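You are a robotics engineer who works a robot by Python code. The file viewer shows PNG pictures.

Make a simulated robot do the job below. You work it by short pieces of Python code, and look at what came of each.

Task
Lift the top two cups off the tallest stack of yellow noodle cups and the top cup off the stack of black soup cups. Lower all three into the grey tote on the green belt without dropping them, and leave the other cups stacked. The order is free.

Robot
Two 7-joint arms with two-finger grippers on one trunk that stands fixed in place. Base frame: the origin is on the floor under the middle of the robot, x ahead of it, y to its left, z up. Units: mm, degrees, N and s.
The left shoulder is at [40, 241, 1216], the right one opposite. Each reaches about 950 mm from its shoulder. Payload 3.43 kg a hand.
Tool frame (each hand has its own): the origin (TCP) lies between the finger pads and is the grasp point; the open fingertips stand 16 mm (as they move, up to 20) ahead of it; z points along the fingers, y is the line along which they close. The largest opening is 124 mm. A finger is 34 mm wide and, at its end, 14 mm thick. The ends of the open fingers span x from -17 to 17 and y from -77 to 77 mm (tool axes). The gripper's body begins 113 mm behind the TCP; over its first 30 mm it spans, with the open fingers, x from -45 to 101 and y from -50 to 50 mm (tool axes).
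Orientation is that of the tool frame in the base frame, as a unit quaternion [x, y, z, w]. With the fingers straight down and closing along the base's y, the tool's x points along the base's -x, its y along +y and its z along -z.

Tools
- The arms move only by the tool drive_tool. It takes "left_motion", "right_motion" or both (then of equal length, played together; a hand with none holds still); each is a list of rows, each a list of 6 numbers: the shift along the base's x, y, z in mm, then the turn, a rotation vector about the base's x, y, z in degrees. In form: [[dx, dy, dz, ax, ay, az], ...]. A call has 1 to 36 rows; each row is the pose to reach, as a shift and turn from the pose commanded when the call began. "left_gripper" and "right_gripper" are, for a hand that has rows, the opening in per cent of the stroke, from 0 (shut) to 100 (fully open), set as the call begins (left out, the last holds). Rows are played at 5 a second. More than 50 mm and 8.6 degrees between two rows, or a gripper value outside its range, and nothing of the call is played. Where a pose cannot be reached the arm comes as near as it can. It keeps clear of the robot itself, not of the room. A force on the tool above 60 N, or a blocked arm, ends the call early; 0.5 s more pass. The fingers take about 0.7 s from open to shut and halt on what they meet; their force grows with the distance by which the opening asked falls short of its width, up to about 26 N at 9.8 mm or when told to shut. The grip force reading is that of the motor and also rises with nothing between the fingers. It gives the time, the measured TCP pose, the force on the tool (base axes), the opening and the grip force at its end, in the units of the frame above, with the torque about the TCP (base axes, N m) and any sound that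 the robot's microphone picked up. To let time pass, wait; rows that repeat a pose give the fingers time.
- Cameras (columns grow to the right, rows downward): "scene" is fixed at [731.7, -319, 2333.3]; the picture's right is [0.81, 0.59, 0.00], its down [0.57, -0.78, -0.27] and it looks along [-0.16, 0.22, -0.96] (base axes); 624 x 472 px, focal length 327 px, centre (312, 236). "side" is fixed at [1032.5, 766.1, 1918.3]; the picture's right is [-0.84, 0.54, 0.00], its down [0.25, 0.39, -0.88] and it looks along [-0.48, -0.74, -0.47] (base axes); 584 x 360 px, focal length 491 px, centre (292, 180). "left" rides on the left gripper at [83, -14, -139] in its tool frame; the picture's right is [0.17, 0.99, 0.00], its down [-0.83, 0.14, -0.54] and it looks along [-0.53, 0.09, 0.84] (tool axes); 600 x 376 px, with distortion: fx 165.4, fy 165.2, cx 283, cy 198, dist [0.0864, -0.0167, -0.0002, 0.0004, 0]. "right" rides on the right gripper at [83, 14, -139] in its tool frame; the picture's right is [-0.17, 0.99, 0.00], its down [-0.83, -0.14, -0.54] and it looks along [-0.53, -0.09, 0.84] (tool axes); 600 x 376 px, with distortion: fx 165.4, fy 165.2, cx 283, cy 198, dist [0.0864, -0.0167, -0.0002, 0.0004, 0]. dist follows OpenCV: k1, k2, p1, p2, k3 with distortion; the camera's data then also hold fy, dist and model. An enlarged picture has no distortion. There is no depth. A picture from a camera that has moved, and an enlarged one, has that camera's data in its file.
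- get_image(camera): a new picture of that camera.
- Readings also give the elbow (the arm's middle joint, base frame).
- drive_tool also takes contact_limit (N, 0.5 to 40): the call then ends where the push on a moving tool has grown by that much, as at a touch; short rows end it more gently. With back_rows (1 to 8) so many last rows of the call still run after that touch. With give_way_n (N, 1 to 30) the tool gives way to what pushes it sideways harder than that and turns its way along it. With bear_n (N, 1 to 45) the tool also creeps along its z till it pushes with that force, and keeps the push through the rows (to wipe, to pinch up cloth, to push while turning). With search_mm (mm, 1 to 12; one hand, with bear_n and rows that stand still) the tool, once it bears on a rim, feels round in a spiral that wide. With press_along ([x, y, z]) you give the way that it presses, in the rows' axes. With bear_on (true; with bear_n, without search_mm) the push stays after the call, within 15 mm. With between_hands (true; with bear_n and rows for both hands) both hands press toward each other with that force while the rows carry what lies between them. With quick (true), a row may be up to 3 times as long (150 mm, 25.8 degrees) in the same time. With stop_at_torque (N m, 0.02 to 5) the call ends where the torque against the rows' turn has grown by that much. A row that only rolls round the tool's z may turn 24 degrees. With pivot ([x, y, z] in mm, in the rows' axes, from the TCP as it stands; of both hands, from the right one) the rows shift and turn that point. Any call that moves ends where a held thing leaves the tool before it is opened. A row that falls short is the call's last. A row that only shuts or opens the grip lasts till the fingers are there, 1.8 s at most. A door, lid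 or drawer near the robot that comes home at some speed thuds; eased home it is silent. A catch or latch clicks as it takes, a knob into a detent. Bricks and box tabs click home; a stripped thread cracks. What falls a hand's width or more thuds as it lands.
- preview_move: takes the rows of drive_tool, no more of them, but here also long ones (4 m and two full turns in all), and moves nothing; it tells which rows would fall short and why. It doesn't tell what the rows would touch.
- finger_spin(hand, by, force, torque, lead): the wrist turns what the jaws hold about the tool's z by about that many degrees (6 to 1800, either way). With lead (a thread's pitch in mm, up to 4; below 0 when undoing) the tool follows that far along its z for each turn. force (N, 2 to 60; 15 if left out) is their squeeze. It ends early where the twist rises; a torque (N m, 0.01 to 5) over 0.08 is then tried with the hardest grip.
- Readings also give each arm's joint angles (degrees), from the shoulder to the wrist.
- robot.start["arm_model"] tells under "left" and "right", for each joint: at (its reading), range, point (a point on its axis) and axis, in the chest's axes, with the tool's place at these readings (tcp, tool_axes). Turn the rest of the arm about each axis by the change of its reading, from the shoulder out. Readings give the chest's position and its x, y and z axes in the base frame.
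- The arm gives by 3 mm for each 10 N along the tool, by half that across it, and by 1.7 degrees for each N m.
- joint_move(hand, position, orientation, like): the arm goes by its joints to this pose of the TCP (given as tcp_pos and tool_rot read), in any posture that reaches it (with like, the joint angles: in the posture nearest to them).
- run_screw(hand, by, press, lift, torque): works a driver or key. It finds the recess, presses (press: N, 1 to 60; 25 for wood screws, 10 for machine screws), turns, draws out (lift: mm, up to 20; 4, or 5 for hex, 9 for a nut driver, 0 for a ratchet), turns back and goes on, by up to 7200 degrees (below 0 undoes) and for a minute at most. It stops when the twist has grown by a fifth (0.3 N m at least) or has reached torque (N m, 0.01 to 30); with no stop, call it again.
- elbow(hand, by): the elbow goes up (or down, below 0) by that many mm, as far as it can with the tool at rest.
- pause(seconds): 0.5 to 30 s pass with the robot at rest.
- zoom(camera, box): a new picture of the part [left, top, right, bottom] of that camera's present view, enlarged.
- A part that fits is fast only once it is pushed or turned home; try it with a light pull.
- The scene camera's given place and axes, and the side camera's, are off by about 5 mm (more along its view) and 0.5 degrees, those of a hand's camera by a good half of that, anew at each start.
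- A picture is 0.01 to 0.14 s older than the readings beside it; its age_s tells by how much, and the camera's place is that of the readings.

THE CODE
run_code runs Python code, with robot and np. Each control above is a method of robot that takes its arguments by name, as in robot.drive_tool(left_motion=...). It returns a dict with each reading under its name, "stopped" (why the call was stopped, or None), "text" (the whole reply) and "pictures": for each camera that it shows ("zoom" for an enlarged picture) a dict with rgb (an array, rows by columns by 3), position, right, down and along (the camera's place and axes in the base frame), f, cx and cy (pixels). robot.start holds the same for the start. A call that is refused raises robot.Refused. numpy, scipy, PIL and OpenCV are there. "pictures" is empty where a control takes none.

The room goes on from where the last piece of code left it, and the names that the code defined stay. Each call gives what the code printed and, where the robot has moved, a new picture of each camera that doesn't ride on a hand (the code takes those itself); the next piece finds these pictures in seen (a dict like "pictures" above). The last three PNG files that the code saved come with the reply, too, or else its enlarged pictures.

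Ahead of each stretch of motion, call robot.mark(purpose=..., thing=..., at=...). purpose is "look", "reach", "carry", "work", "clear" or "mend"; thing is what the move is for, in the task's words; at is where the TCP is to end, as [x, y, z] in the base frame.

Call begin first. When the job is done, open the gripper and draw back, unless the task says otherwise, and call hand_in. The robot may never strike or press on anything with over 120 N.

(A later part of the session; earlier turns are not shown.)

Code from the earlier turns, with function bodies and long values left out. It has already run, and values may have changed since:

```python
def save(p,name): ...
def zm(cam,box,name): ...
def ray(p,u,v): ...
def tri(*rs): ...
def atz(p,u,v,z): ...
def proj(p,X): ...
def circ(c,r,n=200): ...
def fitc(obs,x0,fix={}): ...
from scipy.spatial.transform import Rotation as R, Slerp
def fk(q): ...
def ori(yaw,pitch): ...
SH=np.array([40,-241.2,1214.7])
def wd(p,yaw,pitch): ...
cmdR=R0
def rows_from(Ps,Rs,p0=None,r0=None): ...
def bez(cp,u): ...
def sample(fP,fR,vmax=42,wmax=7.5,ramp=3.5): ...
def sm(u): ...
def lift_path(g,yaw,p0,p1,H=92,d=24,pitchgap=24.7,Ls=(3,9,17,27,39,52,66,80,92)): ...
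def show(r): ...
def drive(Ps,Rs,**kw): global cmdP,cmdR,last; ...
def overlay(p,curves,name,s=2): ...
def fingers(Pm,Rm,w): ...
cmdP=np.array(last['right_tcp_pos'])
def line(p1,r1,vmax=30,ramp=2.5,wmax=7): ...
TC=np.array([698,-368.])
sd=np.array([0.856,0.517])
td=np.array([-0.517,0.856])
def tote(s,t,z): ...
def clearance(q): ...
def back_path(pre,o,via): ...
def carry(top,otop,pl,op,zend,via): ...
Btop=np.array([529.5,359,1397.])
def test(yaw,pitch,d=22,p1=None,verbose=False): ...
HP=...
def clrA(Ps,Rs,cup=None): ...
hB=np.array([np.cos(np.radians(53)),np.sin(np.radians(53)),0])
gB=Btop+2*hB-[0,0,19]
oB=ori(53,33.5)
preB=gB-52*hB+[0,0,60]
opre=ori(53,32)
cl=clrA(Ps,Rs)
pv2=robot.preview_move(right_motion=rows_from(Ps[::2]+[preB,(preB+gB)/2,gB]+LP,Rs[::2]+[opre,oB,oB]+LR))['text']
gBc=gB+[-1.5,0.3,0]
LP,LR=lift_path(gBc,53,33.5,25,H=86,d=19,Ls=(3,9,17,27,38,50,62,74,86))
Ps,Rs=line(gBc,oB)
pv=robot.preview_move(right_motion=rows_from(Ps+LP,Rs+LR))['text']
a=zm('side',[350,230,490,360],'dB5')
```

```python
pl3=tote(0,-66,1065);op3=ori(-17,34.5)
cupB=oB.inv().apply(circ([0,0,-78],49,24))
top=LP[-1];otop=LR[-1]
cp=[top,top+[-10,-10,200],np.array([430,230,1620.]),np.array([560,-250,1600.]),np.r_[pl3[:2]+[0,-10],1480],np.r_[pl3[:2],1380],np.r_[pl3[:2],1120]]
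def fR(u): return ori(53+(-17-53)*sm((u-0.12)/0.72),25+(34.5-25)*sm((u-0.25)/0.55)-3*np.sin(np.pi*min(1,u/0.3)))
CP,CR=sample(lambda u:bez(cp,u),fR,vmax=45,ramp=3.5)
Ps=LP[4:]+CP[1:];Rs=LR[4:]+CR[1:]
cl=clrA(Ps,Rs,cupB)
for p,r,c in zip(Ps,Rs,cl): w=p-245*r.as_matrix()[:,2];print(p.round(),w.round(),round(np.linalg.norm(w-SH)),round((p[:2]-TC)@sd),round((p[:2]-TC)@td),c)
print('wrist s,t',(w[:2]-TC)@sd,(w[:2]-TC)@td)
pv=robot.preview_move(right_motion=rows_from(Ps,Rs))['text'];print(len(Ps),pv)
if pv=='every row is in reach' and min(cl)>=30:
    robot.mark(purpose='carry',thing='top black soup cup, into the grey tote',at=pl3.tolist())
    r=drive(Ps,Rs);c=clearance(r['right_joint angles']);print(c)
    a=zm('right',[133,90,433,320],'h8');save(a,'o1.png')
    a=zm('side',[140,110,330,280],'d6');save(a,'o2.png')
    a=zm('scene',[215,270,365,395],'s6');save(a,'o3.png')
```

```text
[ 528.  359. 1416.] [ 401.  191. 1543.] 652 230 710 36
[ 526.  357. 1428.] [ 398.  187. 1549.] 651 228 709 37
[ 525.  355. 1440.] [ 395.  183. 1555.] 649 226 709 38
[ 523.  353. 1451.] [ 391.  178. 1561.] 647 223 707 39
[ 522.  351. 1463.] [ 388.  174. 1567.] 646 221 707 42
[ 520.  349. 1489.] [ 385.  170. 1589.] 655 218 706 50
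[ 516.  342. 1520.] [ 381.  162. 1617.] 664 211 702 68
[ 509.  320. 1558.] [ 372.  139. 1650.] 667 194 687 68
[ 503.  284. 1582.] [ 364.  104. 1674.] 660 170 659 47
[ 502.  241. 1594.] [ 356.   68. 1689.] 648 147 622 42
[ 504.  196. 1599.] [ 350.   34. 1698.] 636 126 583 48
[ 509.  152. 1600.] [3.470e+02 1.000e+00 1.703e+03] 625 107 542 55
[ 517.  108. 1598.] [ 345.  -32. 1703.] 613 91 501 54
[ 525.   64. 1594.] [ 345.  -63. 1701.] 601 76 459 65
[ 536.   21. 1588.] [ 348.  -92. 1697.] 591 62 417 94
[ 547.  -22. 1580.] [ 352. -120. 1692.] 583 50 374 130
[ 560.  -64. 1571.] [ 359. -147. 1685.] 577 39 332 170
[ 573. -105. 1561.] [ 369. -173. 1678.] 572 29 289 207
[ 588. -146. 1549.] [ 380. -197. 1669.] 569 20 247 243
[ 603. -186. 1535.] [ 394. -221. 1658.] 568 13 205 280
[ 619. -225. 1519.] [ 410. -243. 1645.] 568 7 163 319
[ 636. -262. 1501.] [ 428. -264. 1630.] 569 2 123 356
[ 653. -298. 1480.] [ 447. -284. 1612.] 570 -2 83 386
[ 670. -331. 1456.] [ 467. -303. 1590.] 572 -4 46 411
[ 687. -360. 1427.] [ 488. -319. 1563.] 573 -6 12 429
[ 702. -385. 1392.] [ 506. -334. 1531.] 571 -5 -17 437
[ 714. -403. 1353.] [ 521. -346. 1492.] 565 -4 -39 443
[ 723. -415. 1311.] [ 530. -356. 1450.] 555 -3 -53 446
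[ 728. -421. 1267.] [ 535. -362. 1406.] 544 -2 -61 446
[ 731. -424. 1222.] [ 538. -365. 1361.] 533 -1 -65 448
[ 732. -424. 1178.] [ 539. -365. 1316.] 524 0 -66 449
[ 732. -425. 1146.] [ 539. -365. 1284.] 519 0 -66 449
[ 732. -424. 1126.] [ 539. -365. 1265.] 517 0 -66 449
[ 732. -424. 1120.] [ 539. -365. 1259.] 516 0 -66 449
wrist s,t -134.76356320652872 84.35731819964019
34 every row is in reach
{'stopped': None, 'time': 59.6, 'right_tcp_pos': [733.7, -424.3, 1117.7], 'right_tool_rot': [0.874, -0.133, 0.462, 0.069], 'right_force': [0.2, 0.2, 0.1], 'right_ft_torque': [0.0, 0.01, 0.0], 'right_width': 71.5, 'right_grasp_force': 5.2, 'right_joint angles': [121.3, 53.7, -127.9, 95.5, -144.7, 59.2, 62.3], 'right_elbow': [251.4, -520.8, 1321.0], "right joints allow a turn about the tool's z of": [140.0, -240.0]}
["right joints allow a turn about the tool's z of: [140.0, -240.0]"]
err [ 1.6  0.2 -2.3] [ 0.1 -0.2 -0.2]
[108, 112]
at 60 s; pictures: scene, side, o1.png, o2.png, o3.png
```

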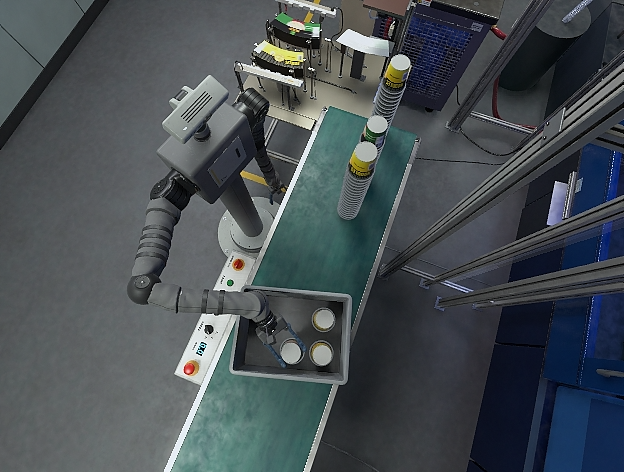

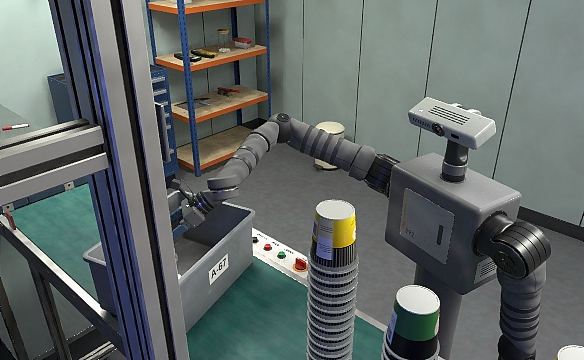

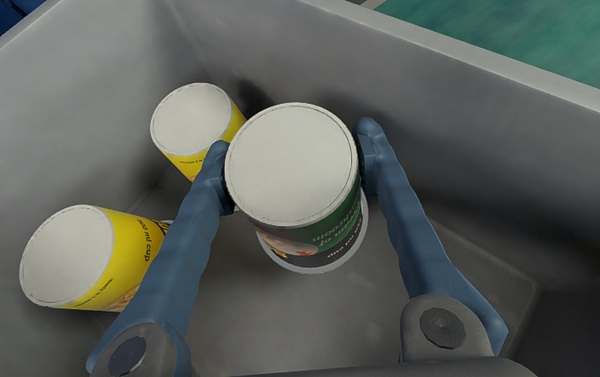

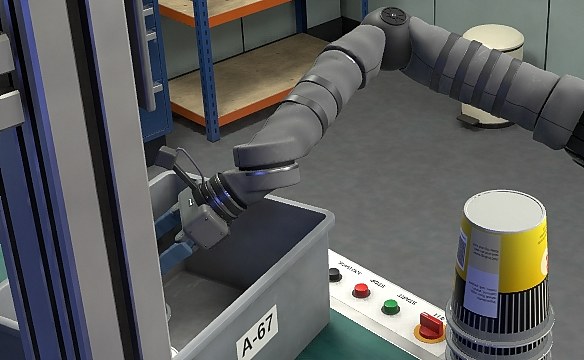

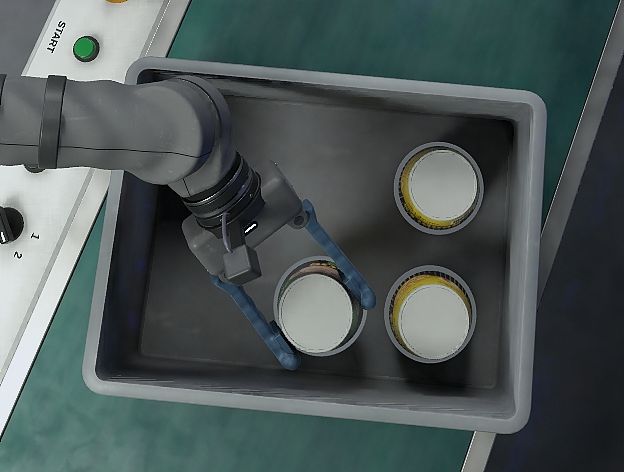

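```python
dz=[5,10,15,20,25,30,35,40,44,47,50,53,56,59,62]
r=drive([cmdP-[0,0,d] for d in dz],[cmdR]*len(dz),contact_limit=2.0);print(clearance(r['right_joint angles']))
a=zm('right',[133,90,433,320],'h8');save(a,'o1.png')
a=zm('side',[140,110,330,280],'d6');save(a,'o2.png')
a=zm('scene',[215,270,365,395],'s6');save(a,'o3.png')
```

```text
{'stopped': "stopped in row 15 (right hand): the force on the tool changed by as much as was asked; the commanded pose now lies on the row's line, as far along as the tool got", 'time': 63.3, 'right_tcp_pos': [732.7, -423.6, 1061.0], 'right_tool_rot': [0.874, -0.133, 0.463, 0.068], 'right_force': [0.1, -0.5, 0.7], 'right_ft_torque': [-0.01, -0.01, 0.02], 'right_width': 71.5, 'right_grasp_force': 5.0, 'right_joint angles': [115.2, 53.9, -128.4, 96.1, -152.0, 57.0, 70.0], 'right_elbow': [265.0, -521.2, 1295.6], "right joints allow a turn about the tool's z of": [130.0, -250.0]}
["right joints allow a turn about the tool's z of: [130.0, -250.0]", "stopped in row 15 (right hand): the force on the tool changed by as much as was asked; the commanded pose now lies on the row's line, as far along as the tool got"]
err [0.6 0.9 3. ] [ 0.2 -0.3 -0.2]
[57, 72]
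at 63 s; pictures: scene, side, o1.png, o2.png, o3.png
```

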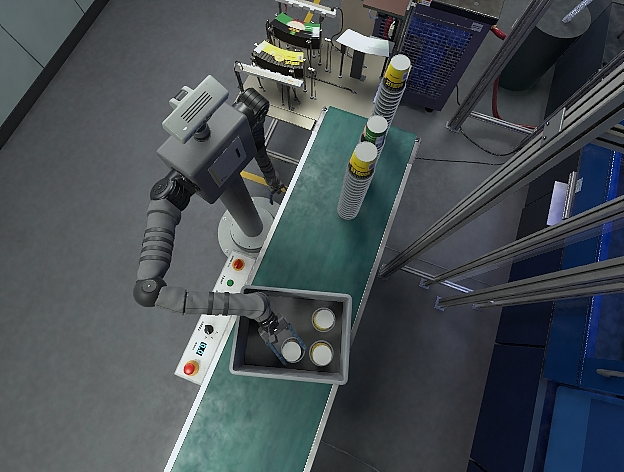

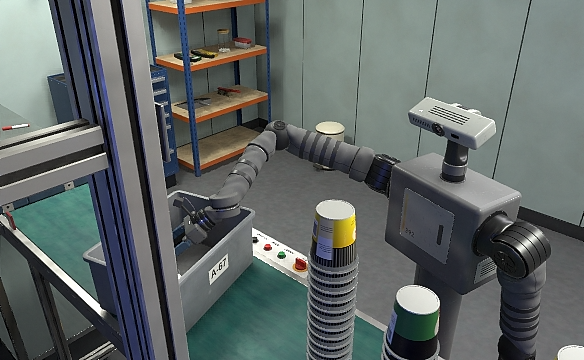

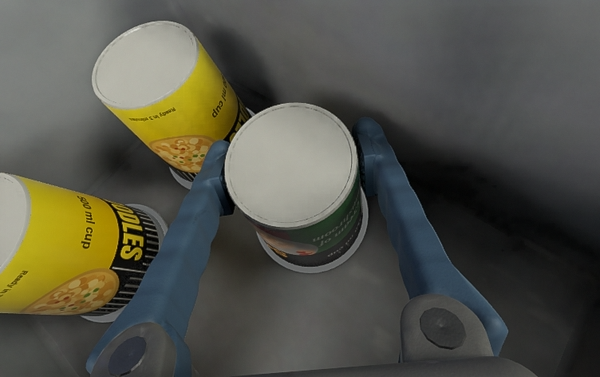

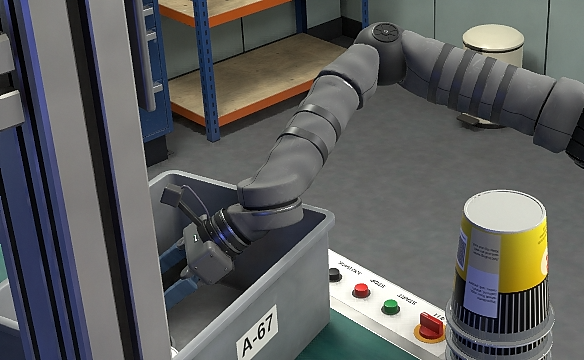

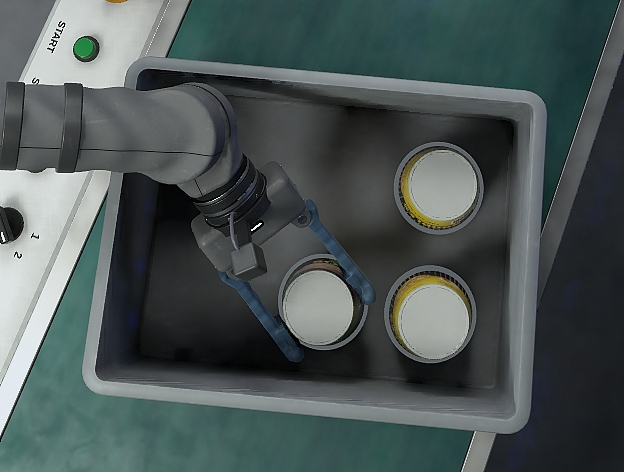

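```python
p0=cmdP.copy();endP=np.array([660,-400,1360.]);sl=Slerp([0,1],R.concatenate([cmdR,ori(-17,42)]))
Ps,Rs=sample(lambda u:bez([p0,p0+[0,0,150],p0+[0,0,260],endP],u),lambda u:sl(sm((u-0.3)/0.7)))
pv=robot.preview_move(right_motion=rows_from(Ps,Rs))['text'];print(len(Ps),pv)
if pv=='every row is in reach':
    robot.mark(purpose='clear',thing='black soup cup in the grey tote',at=endP.tolist())
    r=drive([cmdP],[cmdR],right_gripper=70)
    r=drive(Ps,Rs)
a=zm('scene',[215,270,365,395],'sE');save(a,'o1.png')
a=zm('scene',[310,40,450,230],'sE2');save(a,'o2.png')
a=zm('side',[280,160,584,360],'dE');overlay(a,[circ([565.5,183,1514-48],34),circ([519.7,351,1388.2-24],35.5)],'o3.png')
```

```text
12 every row is in reach
{'stopped': None, 'time': 64.0, 'right_tcp_pos': [732.7, -423.6, 1060.9], 'right_tool_rot': [0.874, -0.133, 0.463, 0.068], 'right_force': [0.0, 0.1, -0.7], 'right_mean force': [-0.57, 0.1, 0.03], 'right_ft_torque': [0.0, -0.03, -0.02], 'right_width': 86.9, 'right_grasp_force': 0.1, 'right_joint angles': [115.2, 53.9, -128.4, 96.1, -152.0, 57.0, 70.0], 'right_elbow': [265.0, -521.2, 1295.6], "right joints allow a turn about the tool's z of": [130.0, -250.0]}
["right joints allow a turn about the tool's z of: [130.0, -250.0]"]
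err [ 0.   0.  -0.1] [0. 0. 0.]
{'stopped': None, 'time': 66.9, 'right_tcp_pos': [659.1, -401.6, 1362.1], 'right_tool_rot': [0.905, -0.133, 0.4, 0.061], 'right_force': [-1.2, -0.2, 0.0], 'right_ft_torque': [-0.03, -0.04, 0.0], 'right_width': 86.9, 'right_grasp_force': 0.1, 'right_joint angles': [145.5, 47.9, -122.1, 86.1, -117.4, 86.4, 24.6], 'right_elbow': [203.5, -494.7, 1423.5], "right joints allow a turn about the tool's z of": [170.0, -200.0]}
["right joints allow a turn about the tool's z of: [170.0, -200.0]"]
err [-0.9 -1.6  2.1] [-0.1  0.3  0.2]
at 67 s; pictures: scene, side, o1.png, o2.png, o3.png
```

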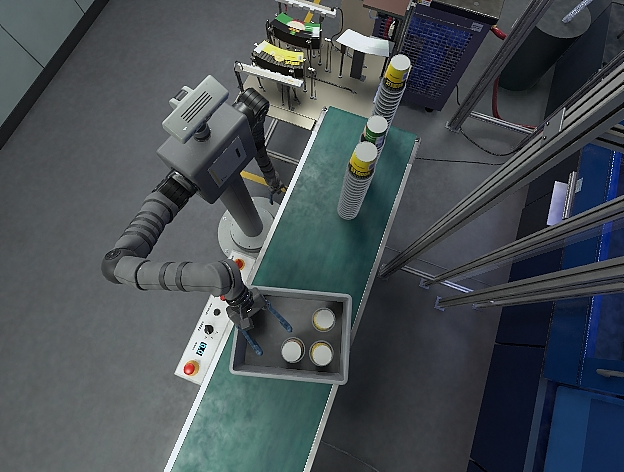

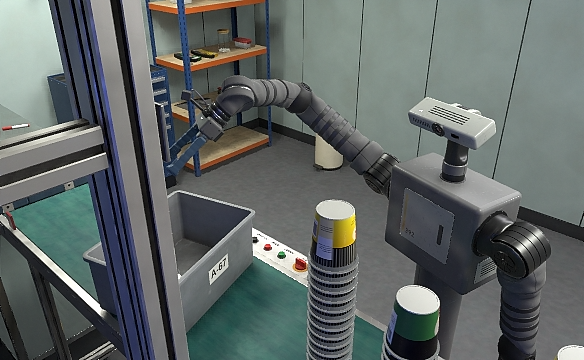

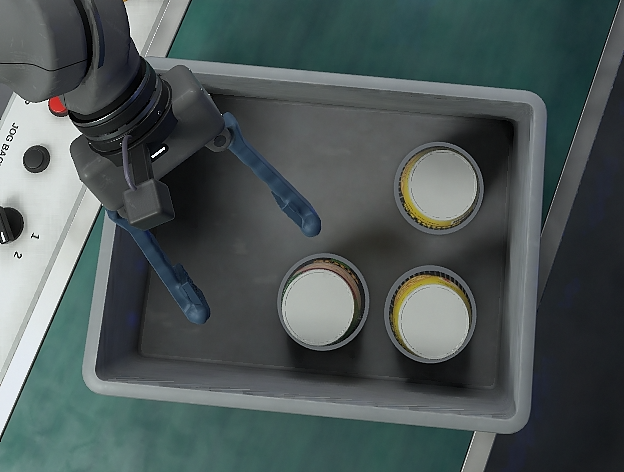

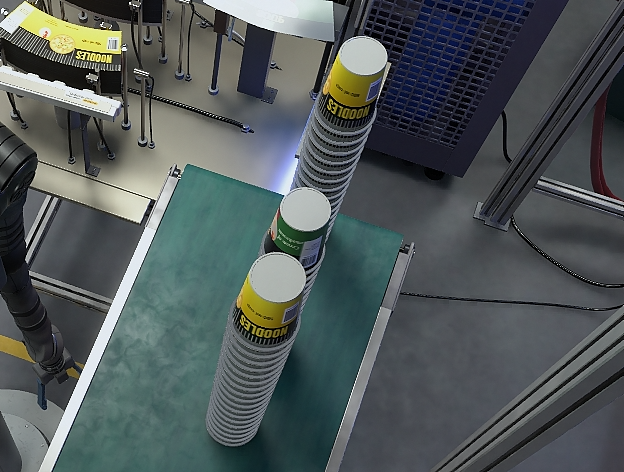

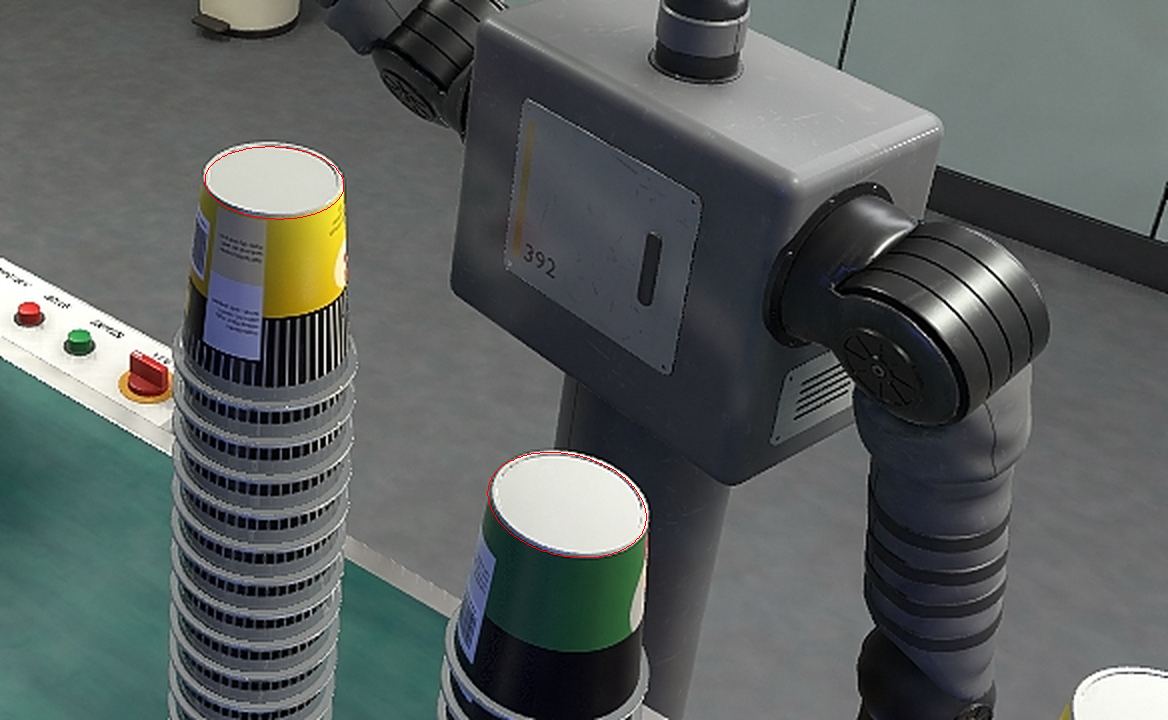

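Request:
hand_in()

```text
Handed in.
```

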